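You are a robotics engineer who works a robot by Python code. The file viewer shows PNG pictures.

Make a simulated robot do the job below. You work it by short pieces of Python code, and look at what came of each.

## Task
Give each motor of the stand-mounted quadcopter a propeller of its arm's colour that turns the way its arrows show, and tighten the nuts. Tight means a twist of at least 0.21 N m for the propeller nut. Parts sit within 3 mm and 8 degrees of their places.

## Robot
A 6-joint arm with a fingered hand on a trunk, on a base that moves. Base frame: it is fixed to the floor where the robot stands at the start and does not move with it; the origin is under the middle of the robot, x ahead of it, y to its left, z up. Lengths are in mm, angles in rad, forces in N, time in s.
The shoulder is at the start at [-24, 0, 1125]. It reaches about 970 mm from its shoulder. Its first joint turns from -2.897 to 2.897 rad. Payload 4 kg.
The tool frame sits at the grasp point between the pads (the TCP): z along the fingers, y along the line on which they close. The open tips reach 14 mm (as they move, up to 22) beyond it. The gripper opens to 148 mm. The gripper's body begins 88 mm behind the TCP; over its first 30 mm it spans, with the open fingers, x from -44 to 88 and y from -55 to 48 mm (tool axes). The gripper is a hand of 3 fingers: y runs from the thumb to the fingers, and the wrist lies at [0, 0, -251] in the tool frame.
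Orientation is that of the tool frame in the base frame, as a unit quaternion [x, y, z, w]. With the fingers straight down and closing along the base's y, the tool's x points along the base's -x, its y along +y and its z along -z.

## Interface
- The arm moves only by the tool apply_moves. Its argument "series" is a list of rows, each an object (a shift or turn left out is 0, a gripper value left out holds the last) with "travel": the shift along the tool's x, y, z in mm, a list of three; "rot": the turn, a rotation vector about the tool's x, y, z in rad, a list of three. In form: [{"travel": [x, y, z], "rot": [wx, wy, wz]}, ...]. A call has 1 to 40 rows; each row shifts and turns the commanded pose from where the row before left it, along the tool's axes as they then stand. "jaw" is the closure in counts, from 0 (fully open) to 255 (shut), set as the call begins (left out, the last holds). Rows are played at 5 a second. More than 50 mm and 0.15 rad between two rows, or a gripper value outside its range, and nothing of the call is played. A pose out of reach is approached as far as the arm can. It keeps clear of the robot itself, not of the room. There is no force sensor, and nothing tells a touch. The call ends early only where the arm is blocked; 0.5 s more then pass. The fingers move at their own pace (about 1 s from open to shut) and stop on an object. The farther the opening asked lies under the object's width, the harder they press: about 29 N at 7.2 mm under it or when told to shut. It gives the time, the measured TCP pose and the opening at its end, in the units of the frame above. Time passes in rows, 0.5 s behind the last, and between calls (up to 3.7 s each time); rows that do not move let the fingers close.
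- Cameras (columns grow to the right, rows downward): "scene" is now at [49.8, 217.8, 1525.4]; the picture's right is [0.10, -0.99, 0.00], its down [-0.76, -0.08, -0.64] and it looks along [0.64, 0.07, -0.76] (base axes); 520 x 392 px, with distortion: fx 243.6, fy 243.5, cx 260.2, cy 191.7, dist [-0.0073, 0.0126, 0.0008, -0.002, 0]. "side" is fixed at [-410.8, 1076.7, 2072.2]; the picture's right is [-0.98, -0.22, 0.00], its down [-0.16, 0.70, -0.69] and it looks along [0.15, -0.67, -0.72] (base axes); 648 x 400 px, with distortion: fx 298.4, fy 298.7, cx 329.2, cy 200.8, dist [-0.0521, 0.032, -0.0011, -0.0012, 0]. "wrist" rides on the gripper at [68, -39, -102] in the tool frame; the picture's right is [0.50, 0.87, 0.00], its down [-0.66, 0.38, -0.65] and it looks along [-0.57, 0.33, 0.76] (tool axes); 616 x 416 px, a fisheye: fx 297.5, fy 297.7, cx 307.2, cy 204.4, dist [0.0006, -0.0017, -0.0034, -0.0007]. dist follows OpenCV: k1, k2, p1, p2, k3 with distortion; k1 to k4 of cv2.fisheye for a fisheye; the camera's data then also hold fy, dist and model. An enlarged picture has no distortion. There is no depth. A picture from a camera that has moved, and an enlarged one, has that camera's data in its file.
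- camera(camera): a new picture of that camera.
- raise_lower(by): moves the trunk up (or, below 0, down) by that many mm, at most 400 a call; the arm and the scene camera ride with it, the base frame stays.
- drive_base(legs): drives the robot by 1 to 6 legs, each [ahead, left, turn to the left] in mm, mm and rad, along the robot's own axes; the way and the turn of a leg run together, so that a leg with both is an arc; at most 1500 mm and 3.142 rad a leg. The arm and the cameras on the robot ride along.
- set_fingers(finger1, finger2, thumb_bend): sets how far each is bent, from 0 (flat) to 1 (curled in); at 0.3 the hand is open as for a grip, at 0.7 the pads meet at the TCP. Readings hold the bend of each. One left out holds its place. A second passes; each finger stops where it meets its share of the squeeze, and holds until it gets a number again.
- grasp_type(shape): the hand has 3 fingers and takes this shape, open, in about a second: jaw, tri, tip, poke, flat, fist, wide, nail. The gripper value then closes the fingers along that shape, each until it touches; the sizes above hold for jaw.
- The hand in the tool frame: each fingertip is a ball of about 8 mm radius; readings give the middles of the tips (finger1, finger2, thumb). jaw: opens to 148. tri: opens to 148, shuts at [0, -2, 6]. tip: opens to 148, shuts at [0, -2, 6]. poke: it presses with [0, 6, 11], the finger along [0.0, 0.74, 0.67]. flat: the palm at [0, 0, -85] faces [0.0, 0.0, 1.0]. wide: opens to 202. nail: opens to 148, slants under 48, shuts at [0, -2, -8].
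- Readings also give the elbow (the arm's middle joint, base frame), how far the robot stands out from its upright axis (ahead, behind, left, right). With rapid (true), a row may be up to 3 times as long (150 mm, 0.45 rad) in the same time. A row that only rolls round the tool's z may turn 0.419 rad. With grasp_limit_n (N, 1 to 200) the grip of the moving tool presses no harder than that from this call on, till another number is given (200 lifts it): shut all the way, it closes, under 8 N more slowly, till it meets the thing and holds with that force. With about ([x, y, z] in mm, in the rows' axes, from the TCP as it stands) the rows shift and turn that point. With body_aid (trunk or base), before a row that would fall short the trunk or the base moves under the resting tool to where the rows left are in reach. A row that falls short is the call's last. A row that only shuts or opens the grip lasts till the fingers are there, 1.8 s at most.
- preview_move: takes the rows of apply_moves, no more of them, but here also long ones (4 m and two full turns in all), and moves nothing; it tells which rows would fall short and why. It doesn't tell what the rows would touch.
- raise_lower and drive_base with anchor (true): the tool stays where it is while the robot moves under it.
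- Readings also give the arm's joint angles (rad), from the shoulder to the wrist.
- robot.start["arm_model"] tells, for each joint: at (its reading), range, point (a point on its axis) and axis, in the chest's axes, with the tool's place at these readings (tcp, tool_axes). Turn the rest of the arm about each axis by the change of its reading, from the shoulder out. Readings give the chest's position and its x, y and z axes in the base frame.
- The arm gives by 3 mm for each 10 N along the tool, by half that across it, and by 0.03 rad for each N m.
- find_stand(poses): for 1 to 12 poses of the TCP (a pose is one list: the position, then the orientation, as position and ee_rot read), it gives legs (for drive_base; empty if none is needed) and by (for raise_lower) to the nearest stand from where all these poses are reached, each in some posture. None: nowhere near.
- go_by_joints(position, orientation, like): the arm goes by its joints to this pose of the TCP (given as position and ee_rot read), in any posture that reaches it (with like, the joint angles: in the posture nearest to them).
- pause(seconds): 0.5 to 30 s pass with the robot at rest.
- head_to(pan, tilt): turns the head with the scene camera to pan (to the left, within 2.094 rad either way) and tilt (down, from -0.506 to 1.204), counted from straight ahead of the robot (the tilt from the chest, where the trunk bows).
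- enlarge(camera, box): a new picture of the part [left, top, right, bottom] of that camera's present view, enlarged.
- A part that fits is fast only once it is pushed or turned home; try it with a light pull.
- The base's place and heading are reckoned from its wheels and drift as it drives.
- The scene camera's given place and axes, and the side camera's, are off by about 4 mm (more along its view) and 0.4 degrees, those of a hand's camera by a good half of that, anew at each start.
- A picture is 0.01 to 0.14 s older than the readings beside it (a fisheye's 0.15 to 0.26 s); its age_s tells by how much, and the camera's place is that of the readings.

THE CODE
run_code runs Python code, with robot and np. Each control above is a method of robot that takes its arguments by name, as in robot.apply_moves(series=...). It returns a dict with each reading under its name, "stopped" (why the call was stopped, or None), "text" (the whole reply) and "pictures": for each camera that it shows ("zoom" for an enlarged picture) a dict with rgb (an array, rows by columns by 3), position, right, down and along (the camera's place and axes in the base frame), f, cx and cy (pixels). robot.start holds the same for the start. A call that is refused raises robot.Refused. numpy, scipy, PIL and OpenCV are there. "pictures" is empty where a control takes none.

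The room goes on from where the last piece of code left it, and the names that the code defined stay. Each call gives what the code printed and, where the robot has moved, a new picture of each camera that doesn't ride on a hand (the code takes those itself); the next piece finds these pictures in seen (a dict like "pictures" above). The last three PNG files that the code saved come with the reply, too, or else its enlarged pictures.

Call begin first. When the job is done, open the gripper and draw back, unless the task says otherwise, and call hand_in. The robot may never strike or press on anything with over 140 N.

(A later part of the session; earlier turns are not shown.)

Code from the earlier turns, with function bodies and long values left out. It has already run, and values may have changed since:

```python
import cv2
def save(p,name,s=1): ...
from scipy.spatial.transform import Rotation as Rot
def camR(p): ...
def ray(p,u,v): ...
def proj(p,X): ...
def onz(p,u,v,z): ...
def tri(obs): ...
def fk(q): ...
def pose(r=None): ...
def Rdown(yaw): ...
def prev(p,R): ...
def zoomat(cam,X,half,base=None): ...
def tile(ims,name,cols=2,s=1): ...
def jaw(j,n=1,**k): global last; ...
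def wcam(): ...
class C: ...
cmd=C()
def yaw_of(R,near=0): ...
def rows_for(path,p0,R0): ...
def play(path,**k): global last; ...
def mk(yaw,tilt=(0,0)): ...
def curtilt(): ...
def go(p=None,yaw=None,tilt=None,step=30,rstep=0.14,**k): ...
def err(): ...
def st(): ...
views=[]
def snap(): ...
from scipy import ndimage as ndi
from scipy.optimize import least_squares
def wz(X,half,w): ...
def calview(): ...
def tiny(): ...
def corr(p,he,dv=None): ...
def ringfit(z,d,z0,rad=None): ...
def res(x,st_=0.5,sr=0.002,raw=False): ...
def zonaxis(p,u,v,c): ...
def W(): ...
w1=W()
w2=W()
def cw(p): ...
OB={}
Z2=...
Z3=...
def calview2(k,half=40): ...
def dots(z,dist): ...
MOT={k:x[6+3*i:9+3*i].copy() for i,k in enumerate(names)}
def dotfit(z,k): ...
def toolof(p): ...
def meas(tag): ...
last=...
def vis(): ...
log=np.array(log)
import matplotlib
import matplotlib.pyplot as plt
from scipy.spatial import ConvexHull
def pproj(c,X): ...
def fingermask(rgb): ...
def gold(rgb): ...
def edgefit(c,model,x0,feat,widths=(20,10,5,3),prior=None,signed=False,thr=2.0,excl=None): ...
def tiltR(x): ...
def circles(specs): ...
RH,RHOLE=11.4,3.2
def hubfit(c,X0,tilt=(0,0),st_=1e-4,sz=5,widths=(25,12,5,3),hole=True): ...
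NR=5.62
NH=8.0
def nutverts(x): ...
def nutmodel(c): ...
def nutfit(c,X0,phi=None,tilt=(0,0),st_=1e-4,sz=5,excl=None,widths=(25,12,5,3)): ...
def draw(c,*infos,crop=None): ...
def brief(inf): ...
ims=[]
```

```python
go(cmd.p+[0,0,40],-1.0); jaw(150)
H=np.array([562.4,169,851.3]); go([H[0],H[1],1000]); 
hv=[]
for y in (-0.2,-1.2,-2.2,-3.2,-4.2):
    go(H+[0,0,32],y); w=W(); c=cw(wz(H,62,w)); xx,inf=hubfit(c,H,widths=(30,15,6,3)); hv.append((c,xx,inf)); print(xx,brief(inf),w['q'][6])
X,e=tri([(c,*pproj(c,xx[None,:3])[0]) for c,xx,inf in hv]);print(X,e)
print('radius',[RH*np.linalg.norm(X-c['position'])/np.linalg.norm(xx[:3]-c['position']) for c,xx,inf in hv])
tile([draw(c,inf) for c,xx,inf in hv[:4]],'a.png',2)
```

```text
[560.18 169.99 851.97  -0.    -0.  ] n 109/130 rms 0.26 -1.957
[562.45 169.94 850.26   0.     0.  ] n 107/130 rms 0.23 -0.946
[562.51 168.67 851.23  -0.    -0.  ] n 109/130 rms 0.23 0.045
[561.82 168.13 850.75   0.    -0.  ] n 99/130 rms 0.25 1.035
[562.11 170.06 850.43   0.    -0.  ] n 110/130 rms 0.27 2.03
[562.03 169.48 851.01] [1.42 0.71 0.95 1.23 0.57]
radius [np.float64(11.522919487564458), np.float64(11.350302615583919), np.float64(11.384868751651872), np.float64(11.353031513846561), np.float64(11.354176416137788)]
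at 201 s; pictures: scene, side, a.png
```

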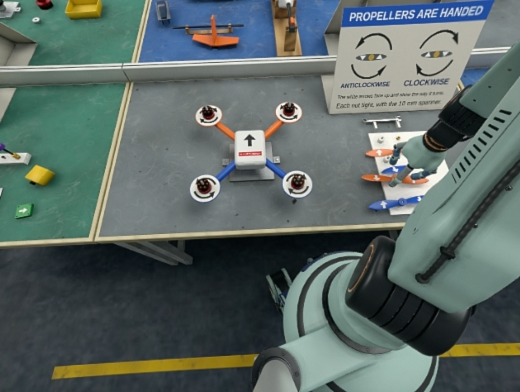

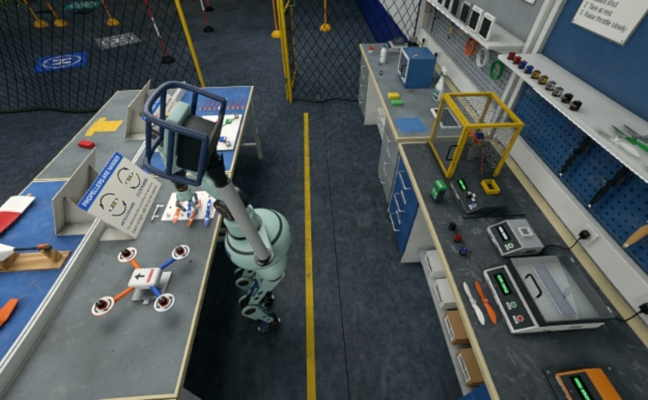

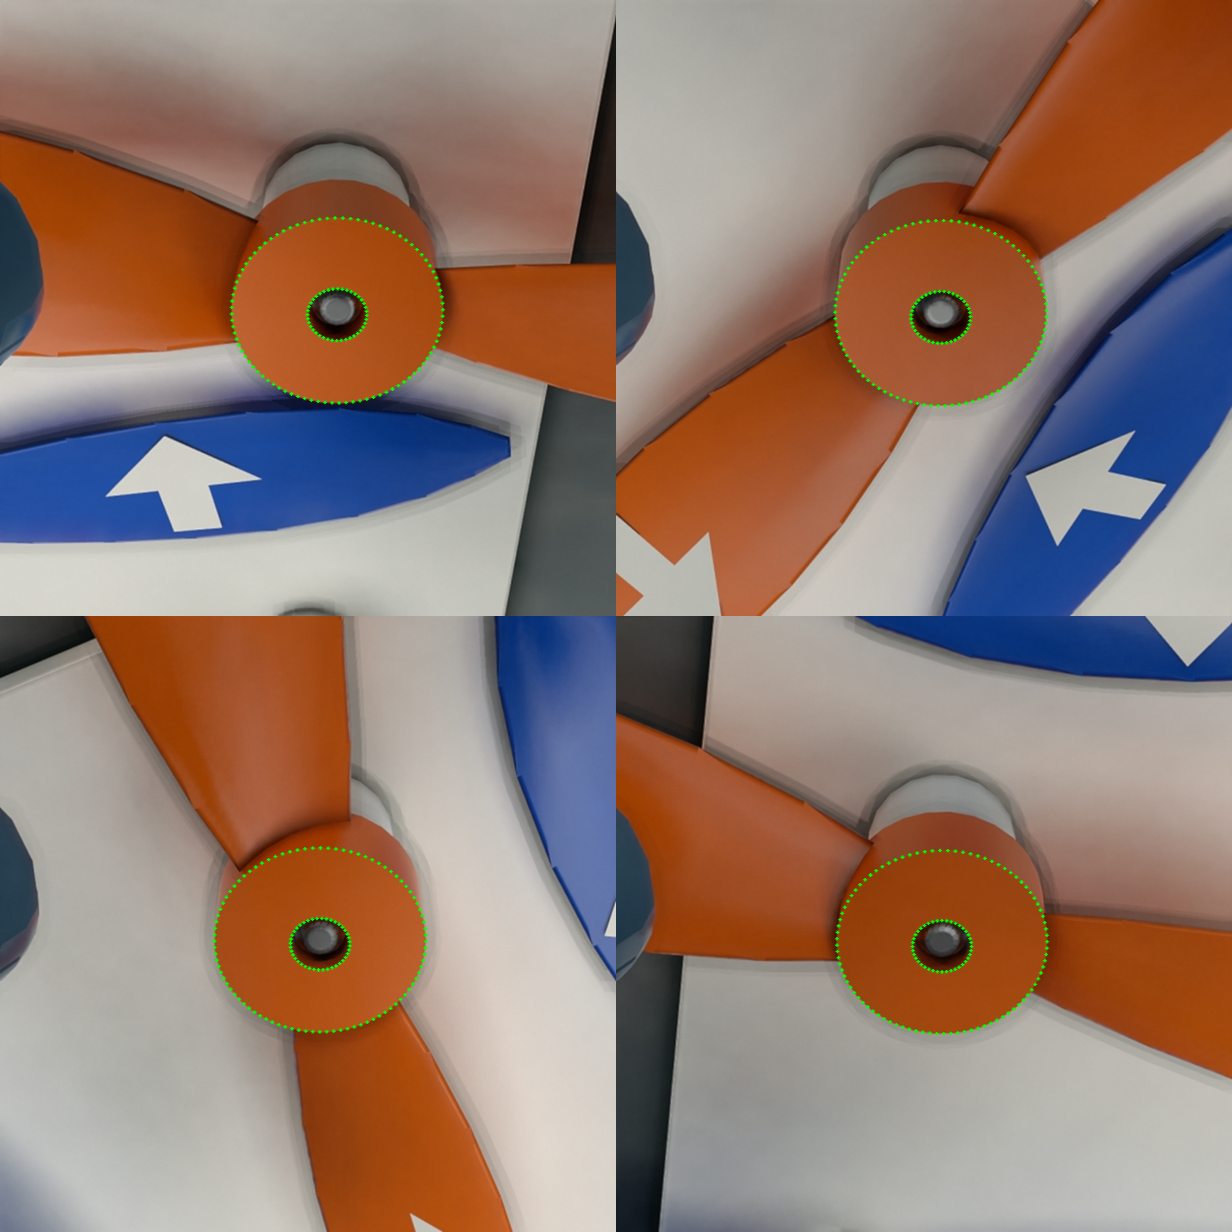

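```python
def oncyl(c,u,v,X,r_):
    o,d=ray(c,u,v);f=o[:2]-X[:2];a=d[:2]@d[:2];b=f@d[:2];t=(-b-np.sqrt(b*b-a*(f@f-r_*r_)))/a;Pp=o+t*d-X;return Pp,np.degrees(np.arctan2(Pp[1],Pp[0]))
c,xx,_=hv[2]; print(oncyl(c,240,869-616,xx[:3],RH),oncyl(c,350,820-616,xx[:3],RH))
c1,xx1,_=hv[1]; print(oncyl(c1,962-616,212,xx1[:3],RH))
# segment corners along the leading edge / trailing edge, in hub-relative coordinates
def rel(i): q=dict(hv[i][0]); q['position']=q['position']-hv[i][1][:3]; return q
print('lead',tri([(rel(1),999-616,147),(rel(2),194,808-616),(rel(0),515,265)]))
print('trail',tri([(rel(2),352,741-616),(rel(3),804-616,801-616)]), tri([(rel(1),1113-616,215),(rel(3),804-616,801-616)]))
t1=tri([(cw(w1),440/1.6,32/1.6),(cw(w2),240/1.6,808/1.6-416)]);t2=onz(cw(w1),712/1.6,256/1.6,847);print(t1,t2)
def bladedir(w,Hc,color,rr=(40,85)):
    c=cw(w); ang=np.radians(np.arange(0,360,1.)); R_=np.linspace(*rr,10)
    Pp=Hc+np.stack([np.outer(np.cos(ang),R_),np.outer(np.sin(ang),R_),-4*np.ones((360,10))],-1)
    uv=proj(c,Pp.reshape(-1,3)); ok=(uv[:,0]>0)&(uv[:,0]<615)&(uv[:,1]>0)&(uv[:,1]<415)
    f=c['rgb'].astype(float)[np.clip(uv[:,1],0,415).astype(int),np.clip(uv[:,0],0,615).astype(int)]
    m=((f[:,0]>1.5*f[:,2])&(f[:,0]>1.25*f[:,1])&(f[:,0]>90)) if color=='O' else ((f[:,2]>1.4*f[:,1])&(f[:,2]>100))
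    m=(m&ok).reshape(360,10).mean(1); m=m[:180]+m[180:]; m=ndi.gaussian_filter1d(m,6,mode='wrap'); return float(m.argmax()),m.max()
for v in views[-5:]: print(bladedir(v,X,'O'),end=' ')
OB['Occw']=X.copy(); tiny()
```

```text
(array([-7.58,  8.51, -2.32]), np.float64(131.681054697945)) (array([ 4.34, 10.54, -7.06]), np.float64(67.61408719333464))
(array([-7.33,  8.73, -2.23]), np.float64(130.01984070243572))
lead (array([-11.07,  16.27,  -1.21]), array([0.11, 0.11, 0.05]))
trail (array([ 5.3 , 19.12, -7.28]), array([0., 0.])) (array([ 5.24, 19.4 , -7.51]), array([0.32, 0.32]))
(array([580.16,  72.11, 842.62]), array([0.34, 0.34])) [545.64 267.78 847.  ]
(93.0, np.float64(0.6915869742919535)) (99.0, np.float64(1.4300566933005505)) (101.0, np.float64(1.2192566526509006)) (95.0, np.float64(1.1079223158707916)) (99.0, np.float64(1.4534298803170294))
at 201 s; pictures: t.png
```

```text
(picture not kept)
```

```python
N=np.array([728.6,152.3,835.0]); go([cmd.p[0],cmd.p[1],900],-3.0); go([N[0],N[1],900]); jaw(190)
nv=[]
for y in (-3.6,-2.6,-1.6,-0.6,0.4):
    go(N+[0,0,32],y); w=W(); c=cw(wz(N-[0,0,4],35,w)); xx,inf=nutfit(c,N,widths=(35,15,6,3)); nv.append((c,xx,inf)); print(xx,np.degrees(xx[5])%60,brief(inf),w['q'][6])
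X,e=tri([(c,*pproj(c,xx[None,:3])[0]) for c,xx,inf in nv]);print(X,e)
print('radius',np.array([NR*np.linalg.norm(X-c['position'])/np.linalg.norm(xx[:3]-c['position']) for c,xx,inf in nv]))
tile([draw(c,inf,crop=150) for c,xx,inf in nv[:4]],'a.png',4)
```

```text
[727.41 152.38 832.88  -0.    -0.     0.6 ] 34.470273949553004 n 65/96 rms 0.48 1.655
[730.29 152.16 834.07   0.     0.     0.6 ] 34.29408795674336 n 60/96 rms 0.31 0.644
[731.04 151.2  834.01  -0.     0.     0.6 ] 34.16060128017514 n 54/96 rms 0.40 -0.358
[730.87 152.42 833.16  -0.     0.     0.61] 34.68524680192372 n 64/96 rms 0.47 -1.363
[730.55 152.54 833.06  -0.    -0.     0.6 ] 34.36986000924448 n 57/96 rms 0.40 -2.361
[729.95 152.27 835.26] [1.03 0.74 0.75 0.37 0.7 ]
radius [5.5  5.58 5.55 5.54 5.54]
at 218 s; pictures: scene, side, a.png
```

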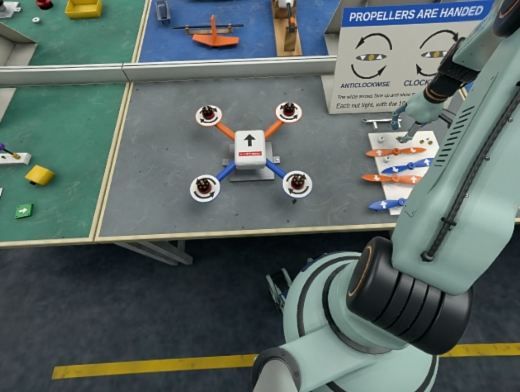

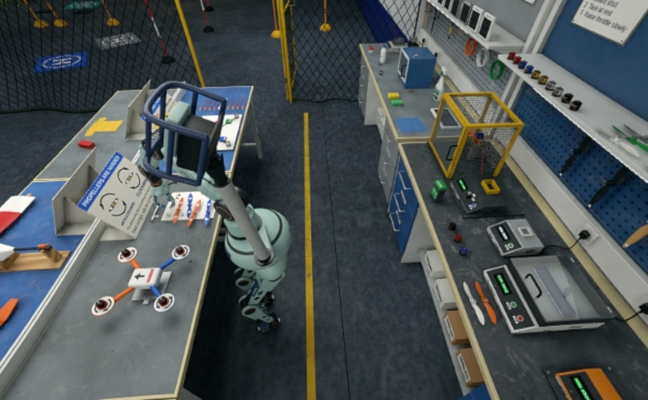

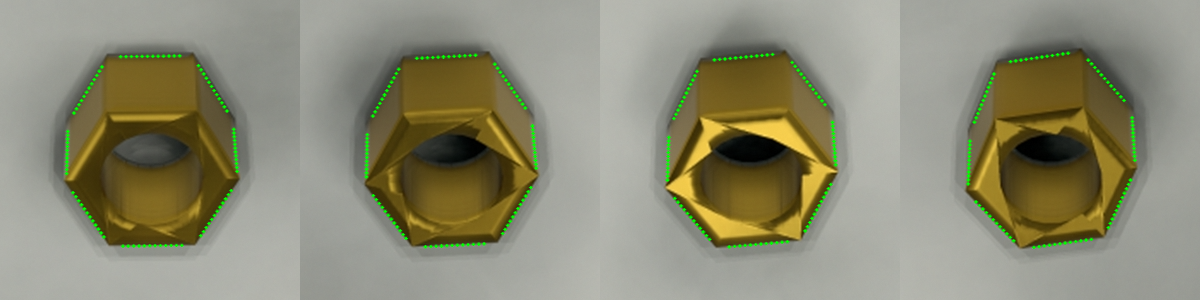

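```python
NS=[5.77,0.4,8.0]
def nutverts(x,ns=None):
    nr,ch,h=ns if ns is not None else NS
    a=x[5]+np.arange(6)*np.pi/3; U=np.c_[np.cos(a),np.sin(a),0*a]; r2=nr-ch/0.866
    return x[:3]+np.vstack([U*r2,U*nr-[0,0,ch],U*nr-[0,0,h-ch],U*r2-[0,0,h]])@tiltR(x).T
def nutmodel(c,free=False):
    def m(x0):
        uv=pproj(c,nutverts(x0,x0[6:] if free else None)); h=ConvexHull(uv).vertices; E=[(h[i],h[(i+1)%len(h)]) for i in range(len(h))]
        E=[e for e in E if np.linalg.norm(nutverts(x0)[e[0]]-nutverts(x0)[e[1]])>2]
        I=np.repeat([e[0] for e in E],12);J=np.repeat([e[1] for e in E],12);t=np.tile(np.linspace(.15,.85,12),len(E))[:,None]
        def fn(x):
            V=nutverts(x,x[6:] if free else None); return V[I]*(1-t)+V[J]*t,V[J]-V[I]
        return fn
    return m
for c,xx,inf in nv:
    x0=np.r_[xx[:3],0,0,xx[5],NS]; d=xx[:3]-c['position']; x0[:3]=c['position']+d*(835.2-c['position'][2])/d[2]
    o,inf=edgefit(c,nutmodel(c,True),x0,ndi.gaussian_filter(gold(c['rgb']),0.7)*100,(8,4,3),prior=(x0,np.array([2,2,1e-3,1e-4,1e-4,1,1,1,1e-3])),signed=True,thr=4); print(o,brief(inf))
tiny()
```

```text
[728.72 152.51 835.2   -0.    -0.     0.6    5.6    0.26   8.  ] n 63/96 rms 0.24
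[730.59 152.76 835.2    0.     0.     0.6    5.63   0.2    8.  ] n 68/96 rms 0.29
[730.69 151.82 835.2   -0.     0.     0.6    5.6    0.12   8.  ] n 61/96 rms 0.31
[729.67 152.49 835.2   -0.     0.     0.6    5.6    0.22   8.  ] n 60/96 rms 0.32
[729.77 151.58 835.2    0.     0.     0.6    5.66   0.27   8.  ] n 54/96 rms 0.21
at 218 s; pictures: t.png
```

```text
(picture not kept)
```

```python
NS=[5.62,0.22,8.0]; OB['nutA']=np.array([729.95,152.27,835.2]); OB['Ocw']=np.array([673.8,159.5,835.0])
N=OB['nutA']
go(N+[0,0,25],-0.447); jaw(205)
def shot(X,half):
    global last
    last=robot.pause(seconds=0.5); w=wcam(); w['tcp']=pose(); w['q']=last['joint angles']; z=wz(X,half,w); c=cw(z); c['tool']=toolof(w); c['w']=w; return c
def shot2(c0,X,half):
    z=wz(X,half,c0['w']); c=cw(z); c['tool']=c0['tool']; c['w']=c0['w']; return c
def fingerpos(c):
    m=fingermask(c['rgb']); o=[]
    for sl in (np.s_[:,:250],np.s_[:,366:]):
        yy,xx_=np.nonzero(m[sl]); o+= [np.percentile(xx_,99.7 if sl[1].start is None else 0.3),np.percentile(yy,0.3)]
    return np.array(o)
ims=[]
for zc in [848,846,844,843,842,841,840,839,838]:
    go([N[0],N[1],zc]); c=shot(OB['Ocw'],40); xx,inf=hubfit(c,OB['Ocw']); p=c['tool'][0]
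    c2=shot2(c,N,55); xn,infn=nutfit(c2,N+(xx[:3]-OB['Ocw']),phi=0.6,widths=(15,6,3))
    print(zc,'read',last['position'][2],'vis z %.2f'%(p[2]-xx[2]+835),'nut rel',xn[:3]-p,brief(inf),fingerpos(c2),[t[2] for t in last['fingertips']])
    if zc in(844,838): ims.append(draw(c2,infn))
go([N[0],N[1],850]); tile(ims,'a.png',2)
```

```text
848 read 848.0 vis z 848.36 nut rel [ -2.07  -1.26 -13.27] n 99/130 rms 0.60 [248. 138.   0. 127.] [6.4, 5.8, 5.8]
846 read 846.3 vis z 846.39 nut rel [ -2.11  -1.24 -11.12] n 92/130 rms 0.61 [248. 121.   0. 110.] [6.4, 5.8, 5.8]
844 read 843.8 vis z 844.29 nut rel [-2.02 -1.21 -9.29] n 102/130 rms 0.64 [249.  96.   0.  85.] [6.4, 5.8, 5.8]
843 read 843.7 vis z 843.40 nut rel [-2.12 -1.24 -8.17] n 90/130 rms 0.62 [249.    90.51   0.    80.  ] [6.4, 5.8, 5.8]
842 read 841.7 vis z 842.31 nut rel [-1.97 -1.22 -7.38] n 96/130 rms 0.62 [249.  79.   0.  67.] [6.4, 5.8, 5.8]
841 read 841.9 vis z 841.58 nut rel [-1.82 -1.28 -6.87] n 96/130 rms 0.61 [249.  78.   0.  68.] [6.4, 6.3, 5.8]
840 read 841.6 vis z 841.43 nut rel [-1.87 -1.43 -6.31] n 89/130 rms 0.56 [249.  78.   0.  70.] [6.4, 5.1, 5.8]
839 read 841.7 vis z 841.01 nut rel [-1.88 -0.71 -6.2 ] n 93/130 rms 0.62 [249.  79.   0.  68.] [6.0, 5.1, 5.8]
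838 read 841.6 vis z 841.40 nut rel [-2.04 -1.03 -6.41] n 91/130 rms 0.58 [249.  75.   0.  66.] [6.0, 5.1, 6.3]
at 230 s; pictures: scene, side, a.png
```

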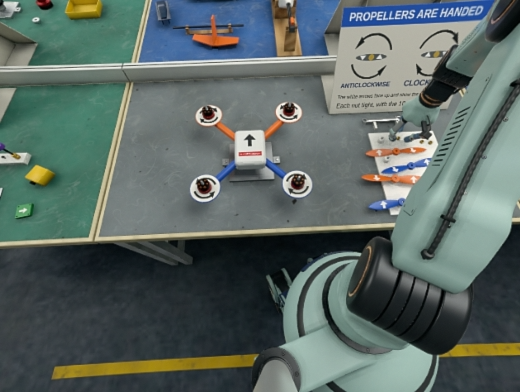

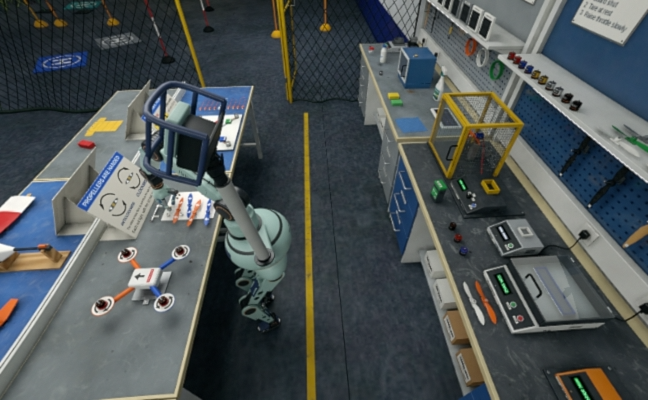

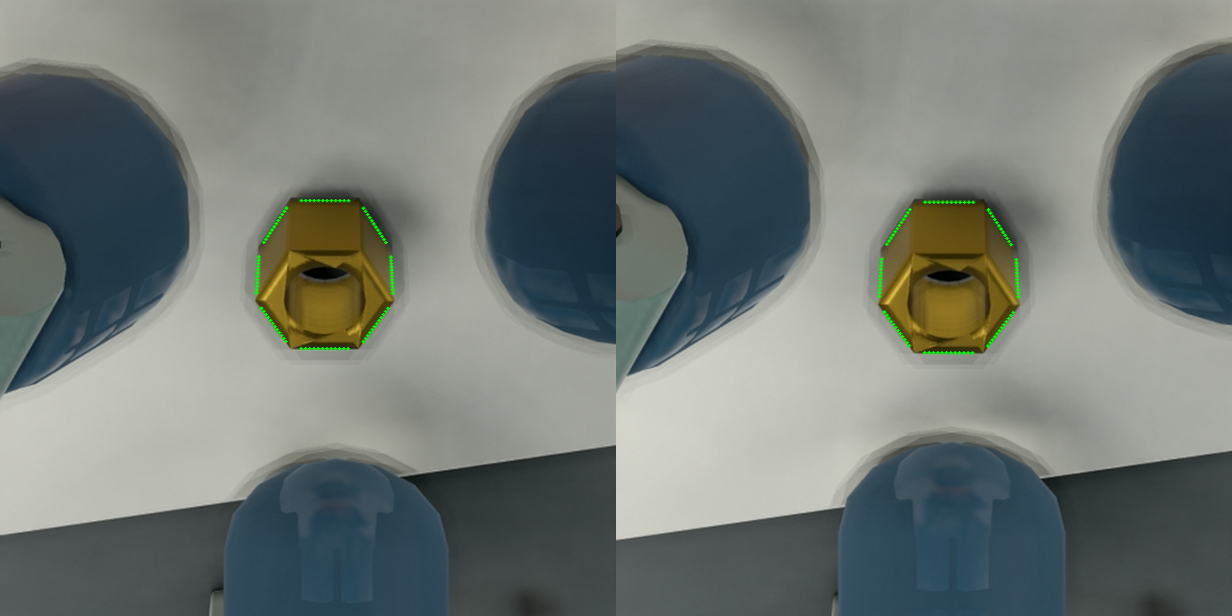

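```python
TIP=14.6
def servo(fit,want,tol=0.5,tolz=0.6,it=5,gain=1.0,verbose=True):
    # fit() -> (object position relative to the tool, base axes); want: desired relative position
    for i in range(it):
        rel=fit(); e=rel-np.array(want,float)
        if verbose: print('  servo',i,'err',e,'cmd',cmd.p)
        if np.hypot(*e[:2])<tol and abs(e[2])<tolz: break
        if i==it-1: break
        assert np.linalg.norm(e)<8
        go(cmd.p+gain*e)
    return e
G=C()
def hubrel(Hc,half=55):
    def f():
        c=shot(Hc,half); xx,inf=hubfit(c,Hc,widths=(30,15,6,3)); G.c,G.x,G.inf=c,xx,inf
        assert inf['n']>55,brief(inf)
        return xx[:3]-c['tool'][0]
    return f
H=OB['Occw']
go([cmd.p[0],cmd.p[1],890]); jaw(192); go([H[0],H[1],890],np.radians(-5)); go(H+[0,0,20]); print(last['opening'],last['fingertips'])
servo(hubrel(H),[0,0,-18]); a=draw(G.c,G.inf)
go(cmd.p+[0,0,-4]); servo(hubrel(H),[0,0,-14],it=2); b=draw(G.c,G.inf)
tile([a,b],'a.png')
```

```text
37.4 [[22.9, 12.7, 6.3], [-23.0, 13.0, 5.4], [0.6, -25.8, 6.1]]
  servo 0 err [-1.02  0.31 -1.57] cmd [562.03 169.48 871.01]
  servo 1 err [ 0.31 -0.52  0.24] cmd [561.01 169.79 869.44]
  servo 2 err [ 0.31 -0.48  0.22] cmd [561.32 169.28 869.68]
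  servo 3 err [-0.88  0.27 -0.64] cmd [561.63 168.8  869.9 ]
  servo 4 err [ 0.24 -0.46  0.33] cmd [560.75 169.07 869.26]
  servo 0 err [ 0.34 -0.43  0.05] cmd [560.75 169.07 865.26]
  servo 1 err [0.13 0.55 0.07] cmd [561.09 168.65 865.31]
at 240 s; pictures: scene, side, a.png
```

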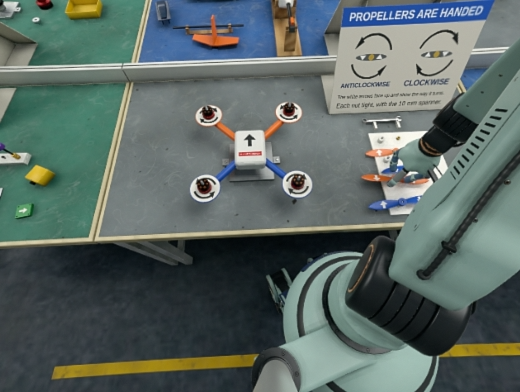

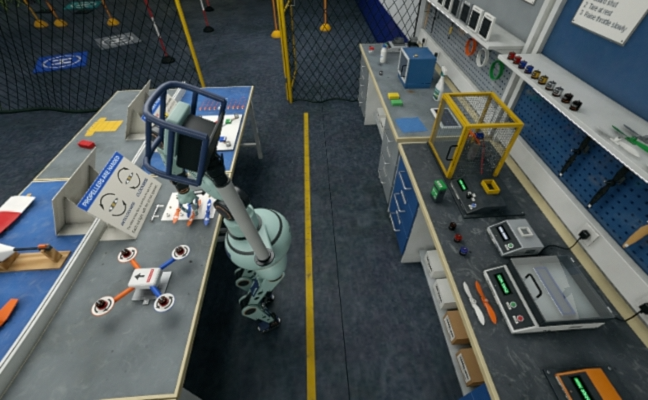

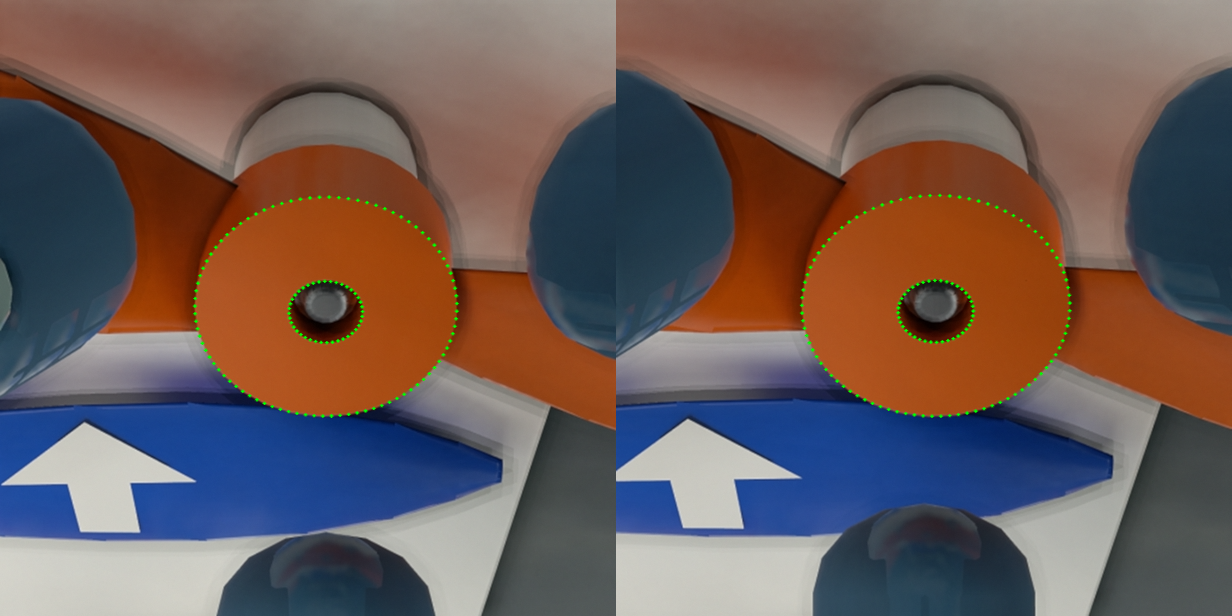

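```python
def hubfree(Hc,half=55):
    c=shot(Hc,half); xx,inf=hubfit(c,Hc,st_=0.2,widths=(30,15,6,3)); G.c,G.x,G.inf=c,xx,inf
    return xx[:3]-c['tool'][0],np.degrees(xx[3:5]),brief(inf)
for i in range(4):
    go(cmd.p+[0,0,-1]); print(cmd.p,*hubfree(H))
tile([draw(G.c,G.inf),G.c['w']],'a.png')
```

```text
[561.09 168.65 864.31] [  0.1    0.57 -12.95] [-0.12 -0.08] n 101/130 rms 0.37
[561.09 168.65 863.31] [  0.1    0.57 -11.91] [-0.19 -0.18] n 103/130 rms 0.38
[561.09 168.65 862.31] [  0.11   0.61 -10.95] [-0.1  -0.21] n 101/130 rms 0.38
[561.09 168.65 861.31] [ 0.17  0.31 -9.71] [ 1.91 -0.24] n 103/130 rms 0.37
at 244 s; pictures: scene, side, a.png
```

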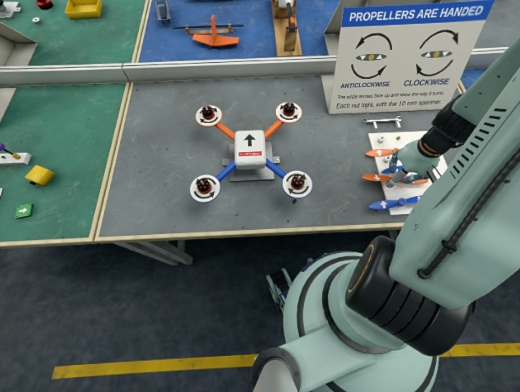

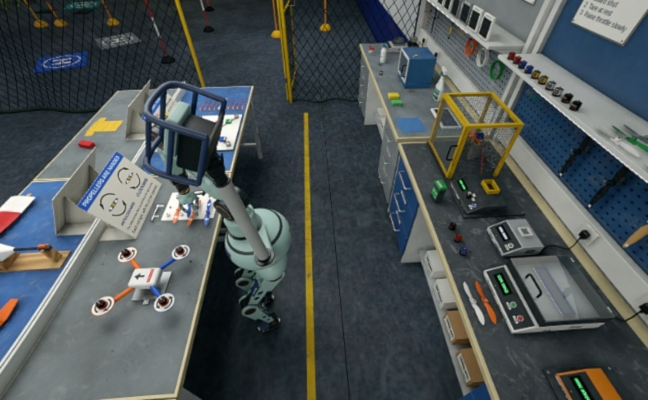

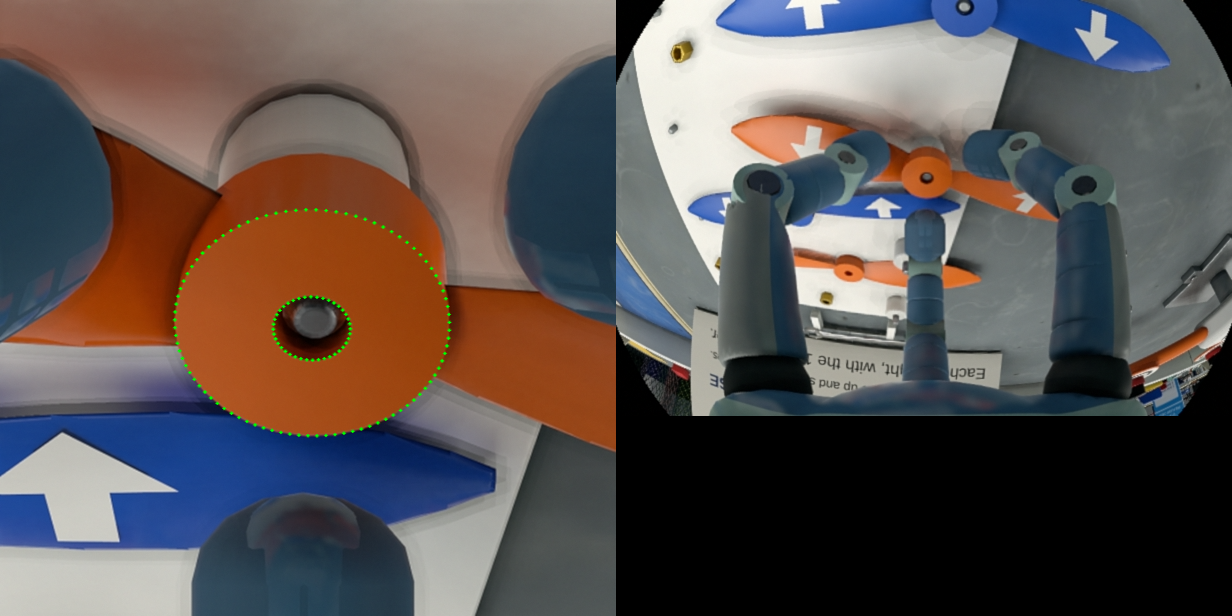

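```python
go(cmd.p+[0,0,1]); print(cmd.p,*hubfree(H))
r=jaw(255,n=1,grasp_limit_n=6); print(r['opening'],r['fingertips']); print(*hubfree(H),last['opening'],last['fingertips']); a=draw(G.c,G.inf)
go(cmd.p+[0,0,3]); print(cmd.p,*hubfree(H+[0,0,3]),last['opening']); b=draw(G.c,G.inf)
tile([a,b],'a.png')
```

```text
[561.09 168.65 862.31] [  0.05   0.59 -10.87] [-0.12 -0.07] n 103/130 rms 0.39
10.7 [[12.1, 5.8, 4.7], [-12.8, 7.2, 5.0], [0.4, -11.2, 6.1]]
[-9.09 -5.64  3.93] [-3.05 11.25] n 11/130 rms 0.63 11.1 [[10.8, 5.5, 4.9], [-11.9, 7.0, 5.0], [0.4, -9.0, 3.8]]
[561.09 168.65 865.31] [-15.61  -8.93  12.06] [-0.41 22.85] n 10/130 rms 0.67 10.6
at 248 s; pictures: scene, side, a.png
```

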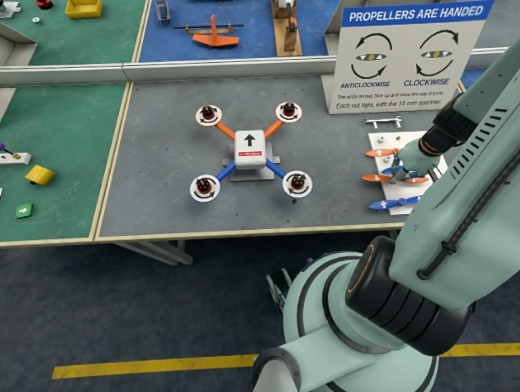

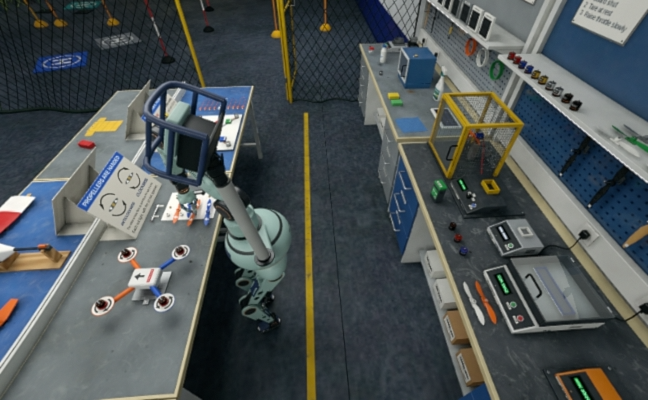

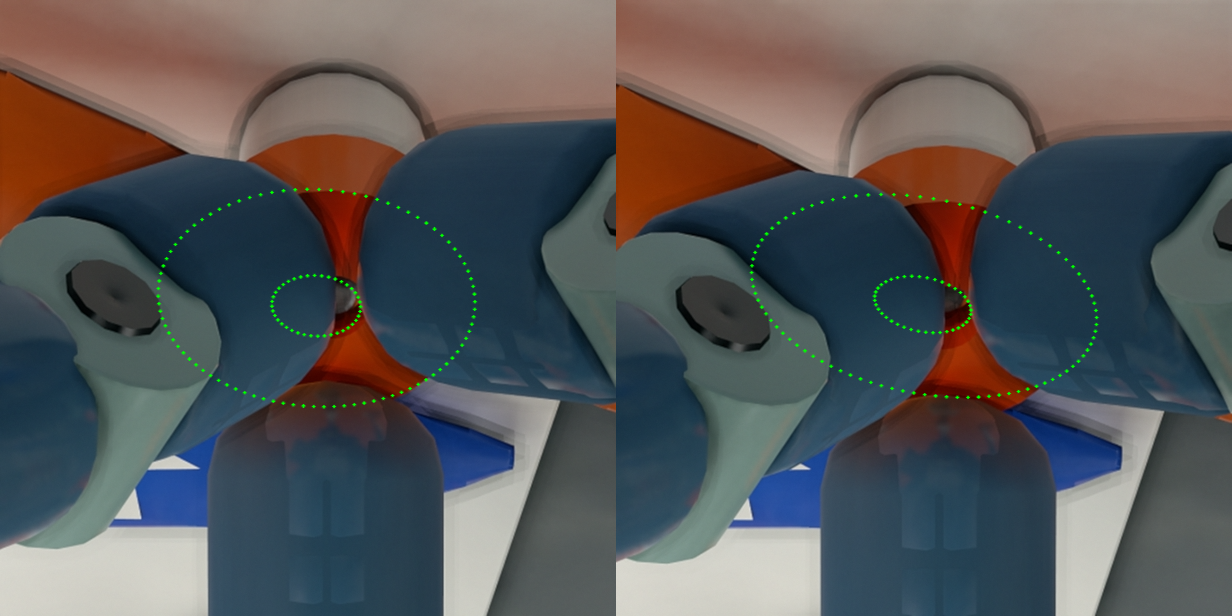

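```python
go(cmd.p+[0,0,2]); jaw(192); print(*hubfree(H)); go(cmd.p+[0,0,35])
def sf(f1=None,f2=None,th=None):
    global last
    k={n:float(v) for n,v in (('finger1',f1),('finger2',f2),('thumb_bend',th)) if v is not None}
    last=robot.set_fingers(**k); return last
for f1,f2,th in [(0.55,0.0,0.55),(0.58,0.1,0.58),(0.6,0.15,0.6),(0.62,0.2,0.62),(0.64,0.25,0.64),(0.66,1.0,0.55)][:5]:
    r=sf(f1,f2,th); print(r['bend'],r['opening'],r['fingertips'])
print(r['text'])
tile([wcam()],'a.png',1)
```

```text
[  0.45   0.29 -16.21] [-0.12 -0.18] n 98/130 rms 0.36
[0.55, 0.5, 0.55] 46.2 [[30.0, 18.2, 6.1], [-38.9, 21.9, 7.5], [0.1, -36.1, 5.7]]
[0.57, 0.39, 0.57] 40.0 [[27.7, 15.4, 5.9], [-56.8, 33.0, 7.0], [0.9, -31.9, 5.7]]
[0.6, 0.31, 0.6] 30.7 [[22.9, 12.7, 6.2], [-70.0, 39.8, 2.0], [0.8, -26.1, 5.8]]
[0.62, 0.3, 0.62] 24.9 [[19.8, 11.9, 6.9], [-71.5, 41.1, 4.4], [-0.5, -22.9, 5.7]]
[0.64, 0.31, 0.63] 18.4 [[16.7, 9.8, 6.5], [-70.3, 40.8, 5.3], [0.5, -18.6, 5.5]]
time_s: 256.4
position: [562.3, 166.2, 902.1]
ee_rot: [0.042, 0.999, 0.0, 0.002]
opening: 18.4
shape: fingers
bend: [0.64, 0.31, 0.63]
fingertips: [[16.7, 9.8, 6.5], [-70.3, 40.8, 5.3], [0.5, -18.6, 5.5]]
joint angles: [0.927, 0.358, 0.0, 2.258, 0.244, 0.454, -2.056]
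elbow: [398.9, 260.0, 1445.8]
trunk travel left (down, up): [-275.0, 42.0]
robot x, y, heading: [229.1, 306.2, 0.575]
stands out: [297.0, 278.0, 347.0, 356.0]
chest position: [181.1, 277.1, 1129.7]
chest axes: [[0.8324, 0.5381, -0.1322], [-0.5429, 0.8398, 0.0], [0.111, 0.0718, 0.9912]]
head pan, tilt: [-0.353, 1.15]
at 256 s; pictures: scene, side, a.png
```

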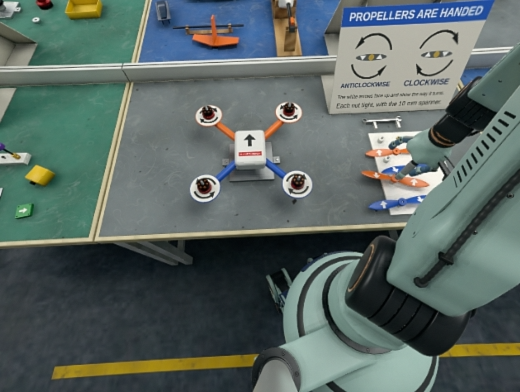

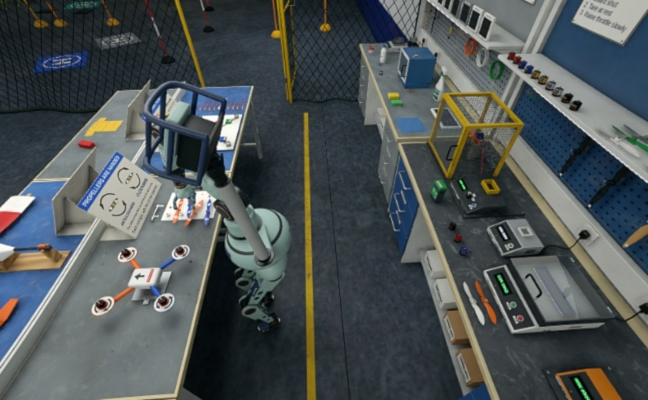

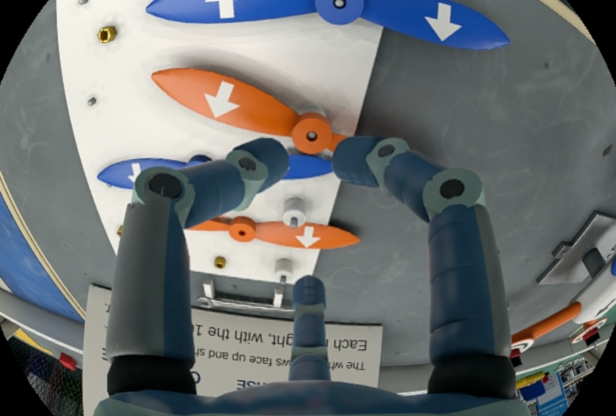

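```python
sf(0.5,None,0.5)
for i in range(3):
    r=sf(None,0.0,None); print(r['bend'],r['opening'],r['fingertips'])
last=robot.pause(seconds=2); print(last['bend'],last['fingertips']); a=wcam()
for b in (0.1,0.2):
    r=sf(None,b,None); last=robot.pause(seconds=1); print(b,last['bend'],last['fingertips'])
tile([a],'a.png',1)
```

```text
[0.51, 0.16, 0.5] 61.7 [[38.1, 21.6, 5.5], [-86.0, 49.2, -4.0], [0.3, -45.6, 5.6]]
[0.5, 0.05, 0.5] 59.9 [[38.1, 21.6, 5.5], [-95.4, 55.2, -12.0], [-0.4, -42.5, 4.6]]
[0.5, 0.03, 0.49] 59.1 [[38.1, 21.6, 5.5], [-96.7, 56.6, -12.3], [0.5, -40.5, 4.1]]
[0.5, 0.03, 0.49] [[38.1, 21.6, 5.5], [-96.7, 56.6, -12.3], [0.5, -40.5, 4.1]]
0.1 [0.5, 0.1, 0.51] [[38.1, 21.6, 5.5], [-90.0, 51.9, -7.6], [-0.3, -41.8, 5.3]]
0.2 [0.5, 0.2, 0.49] [[38.1, 21.6, 5.5], [-80.6, 47.1, 0.3], [0.8, -43.6, 4.7]]
at 267 s; pictures: scene, side, a.png
```

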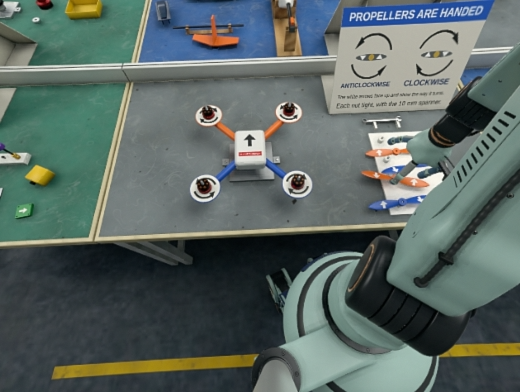

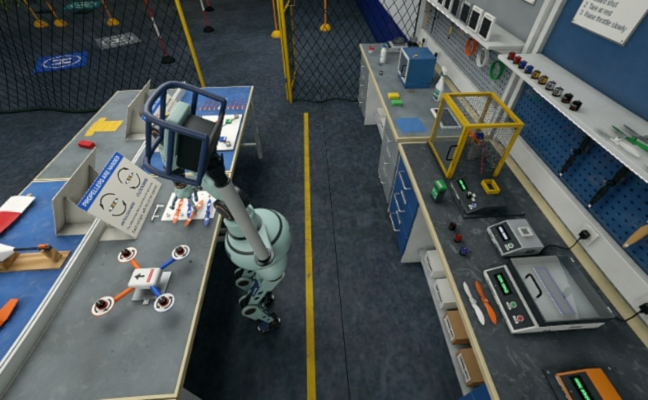

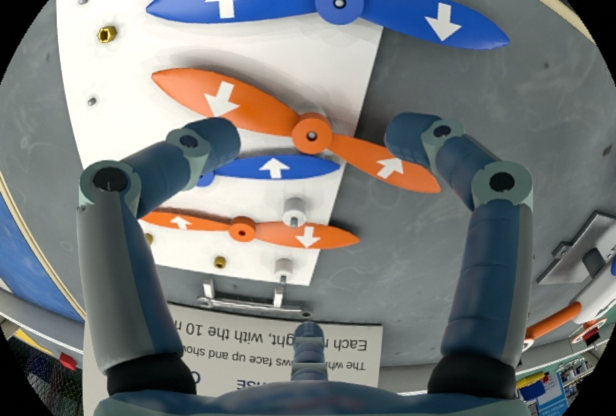

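```python
for i in range(3): sf(None,0.0,None)
sf(0.57,None,0.57); print(last['fingertips'])
c=shot(H,55); print(bladedir(c['w'],H,'O'))
def tvec(v): return cmd.R.apply(np.array(v,float))
UC=np.array([0.866,-0.5,0])
phi=np.radians(bladedir(c['w'],H,'O')[0]); yw=phi-np.radians(30)-np.pi; print(yw)
go(None,yw); go(H-tvec(UC*12)+[0,0,22]); c=shot(H,55); print(bladedir(c['w'],H,'O'),np.degrees(cmd.yaw)+210)
servo(hubrel(H),tvec(UC*12+[0,0,20]),tol=0.7,it=3)
tile([draw(G.c,G.inf),G.c['w']],'a.png')
```

```text
[[29.8, 17.0, 6.5], [-94.7, 55.3, -11.8], [0.2, -30.8, 4.0]]
(85.0, np.float64(1.1391687591213806))
-2.1816615649929116
(89.0, np.float64(1.0059515323583545)) 85.00000000000001
  servo 0 err [-1.18  1.08 -1.91] cmd [560.99 157.53 873.01]
  servo 1 err [ 0.68 -0.56 -0.45] cmd [559.8 158.6 871.1]
  servo 2 err [0.3  0.46 0.36] cmd [560.48 158.04 870.65]
at 279 s; pictures: scene, side, a.png
```

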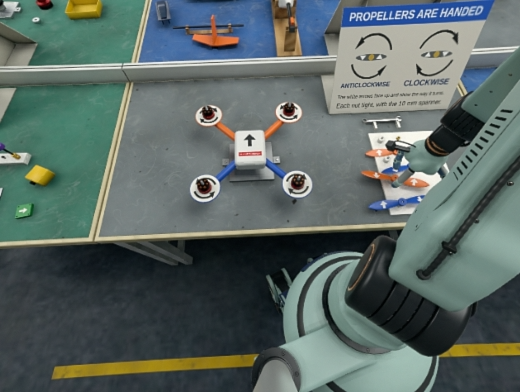

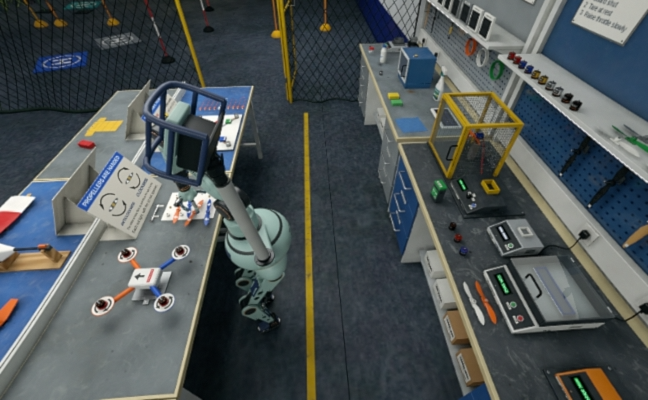

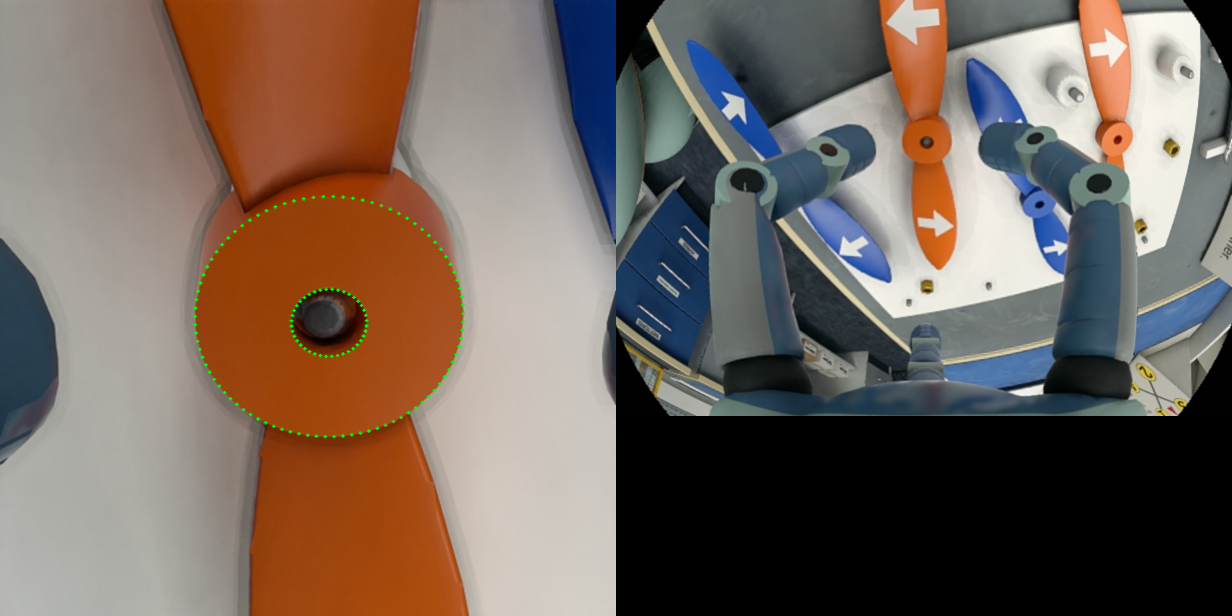

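```python
go(cmd.p+[0,0,-15],step=5); servo(hubrel(H,70),tvec(UC*12+[0,0,5]),tol=0.7,it=3); a=draw(G.c,G.inf)
sf(0.6,None,0.6); print(last['fingertips'],*hubfree(H,70)); b=draw(G.c,G.inf)
def tooldraw(im,c,pts,col=(255,255,0),r=4):
    p,R=c['tool']
    for u,v in pproj(c,p+R.apply(np.atleast_2d(pts))): cv2.circle(im,(int(round(u)),int(round(v))),r,col,1,cv2.LINE_AA)
    return im
tooldraw(b,G.c,np.array(last['fingertips']))
tile([a,b],'a.png')
```

```text
servo 0 err [ 0.58 -0.06  0.41] cmd [560.48 158.04 855.65]
[[23.1, 13.0, 5.7], [-97.3, 57.9, -14.6], [0.5, -26.2, 5.5]] [ 1.67 11.83 -4.7 ] [-0.15  0.04] n 111/130 rms 0.27
at 283 s; pictures: scene, side, a.png
```

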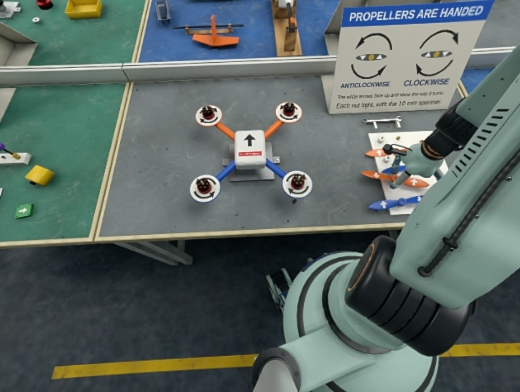

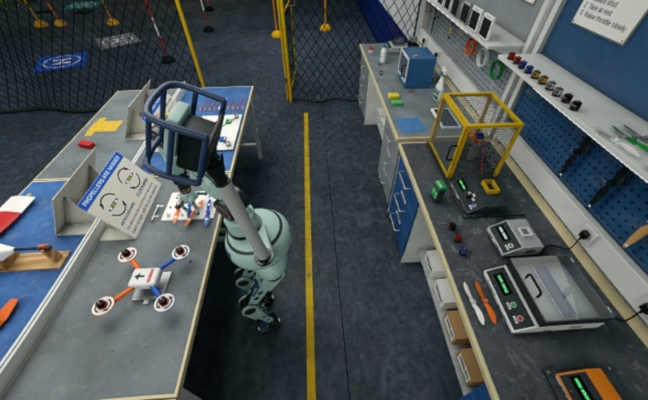

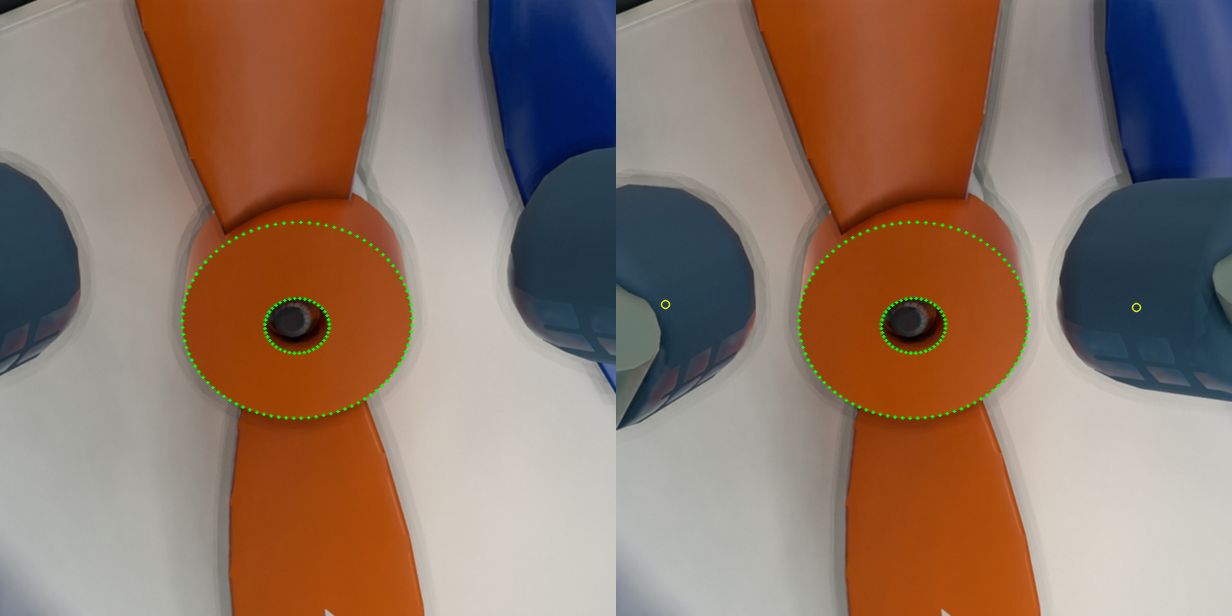

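```python
def limit(n):
    global last
    last=robot.apply_moves(series=[{}],grasp_limit_n=n); return last
def hubtool(guess_t,half=60,widths=(25,12,6,3)):
    c=shot(cmd.p+tvec(guess_t),half); p,R=c['tool']; xx,inf=hubfit(c,p+R.apply(guess_t),st_=0.2,widths=widths); G.c,G.x,G.inf=c,xx,inf
    return R.inv().apply(xx[:3]-p),np.degrees(xx[3:5]),brief(inf)
limit(10); print(last['shape'],last['fingertips'])
r=sf(0.7,None,0.7); print(r['bend'],r['fingertips']); o=hubtool(UC*12+[0,0,4.7]); print(*o,last['fingertips']); a=draw(G.c,G.inf)
go(cmd.p+[0,0,3]); o=hubtool(o[0]); print(*o,last['fingertips']); b=draw(G.c,G.inf)
tile([a,b],'a.png')
```

```text
fingers [[23.1, 13.0, 5.7], [-97.3, 57.9, -14.6], [-0.1, -27.6, 5.8]]
[0.61, 0.0, 0.68] [[17.7, 11.2, 9.2], [-97.3, 57.9, -14.6], [0.1, -15.2, 7.6]]
[13.62 -6.2  -0.32] [  0.44 -12.75] n 24/130 rms 0.50 [[18.7, 12.0, 9.2], [-97.3, 57.9, -14.6], [0.2, -13.4, 6.8]]
[13.54 -2.77  2.72] [-3.2   3.65] n 26/130 rms 0.44 [[19.4, 12.1, 9.9], [-97.3, 57.9, -14.6], [-0.3, -10.9, 5.4]]
at 286 s; pictures: scene, side, a.png
```

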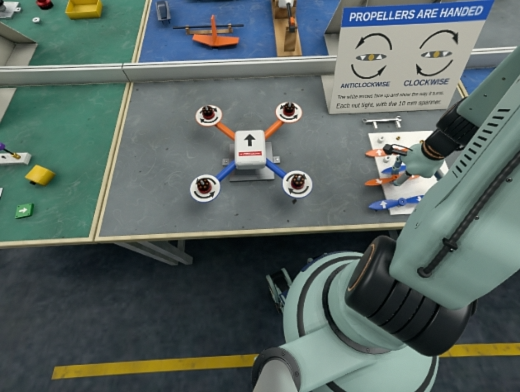

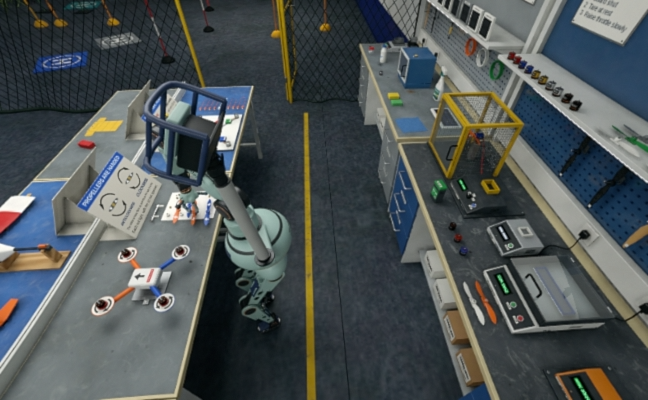

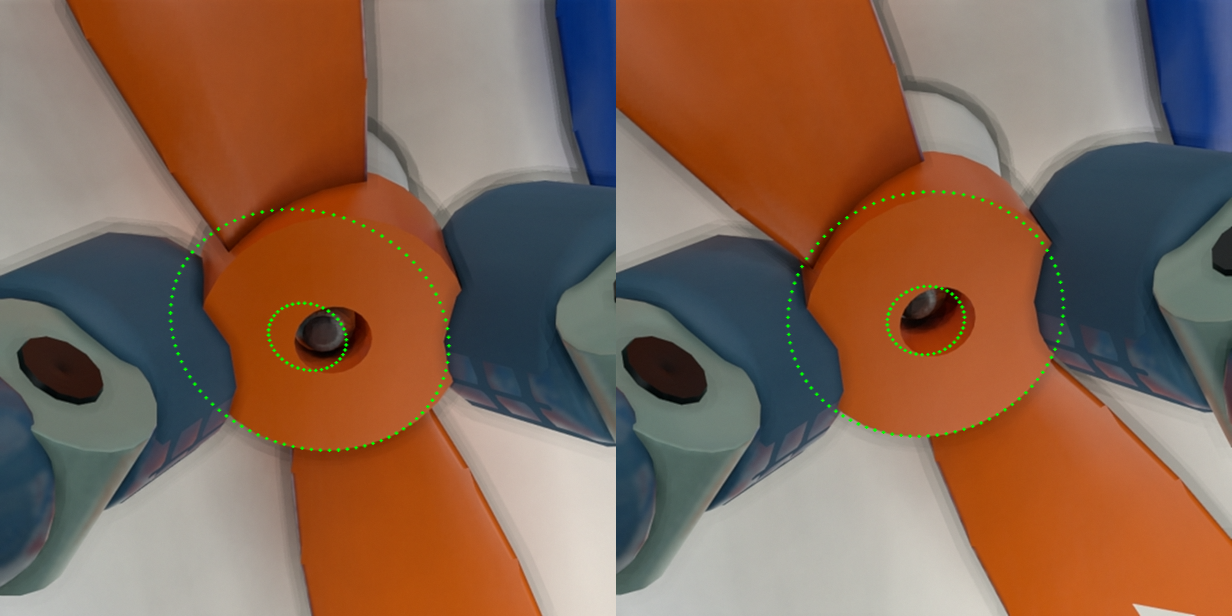

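```python
go(cmd.p+[0,0,-3]); r=sf(0.58,None,0.58); r=sf(0.58,None,0.58); print(r['bend'],r['fingertips']); print(*hubfree(H,70)); print(bladedir(G.c['w'],H,'O'),np.degrees(cmd.yaw)+210)
tile([draw(G.c,G.inf),G.c['w']],'a.png')
```

```text
[0.56, 0.0, 0.57] [[27.7, 15.8, 7.0], [-97.3, 57.9, -14.6], [-0.2, -31.8, 5.7]]
[ 1.74 11.24 -4.92] [-0.12  0.04] n 106/130 rms 0.27
(87.0, np.float64(1.0059528432330038)) 85.00000000000001
at 289 s; pictures: scene, side, a.png
```

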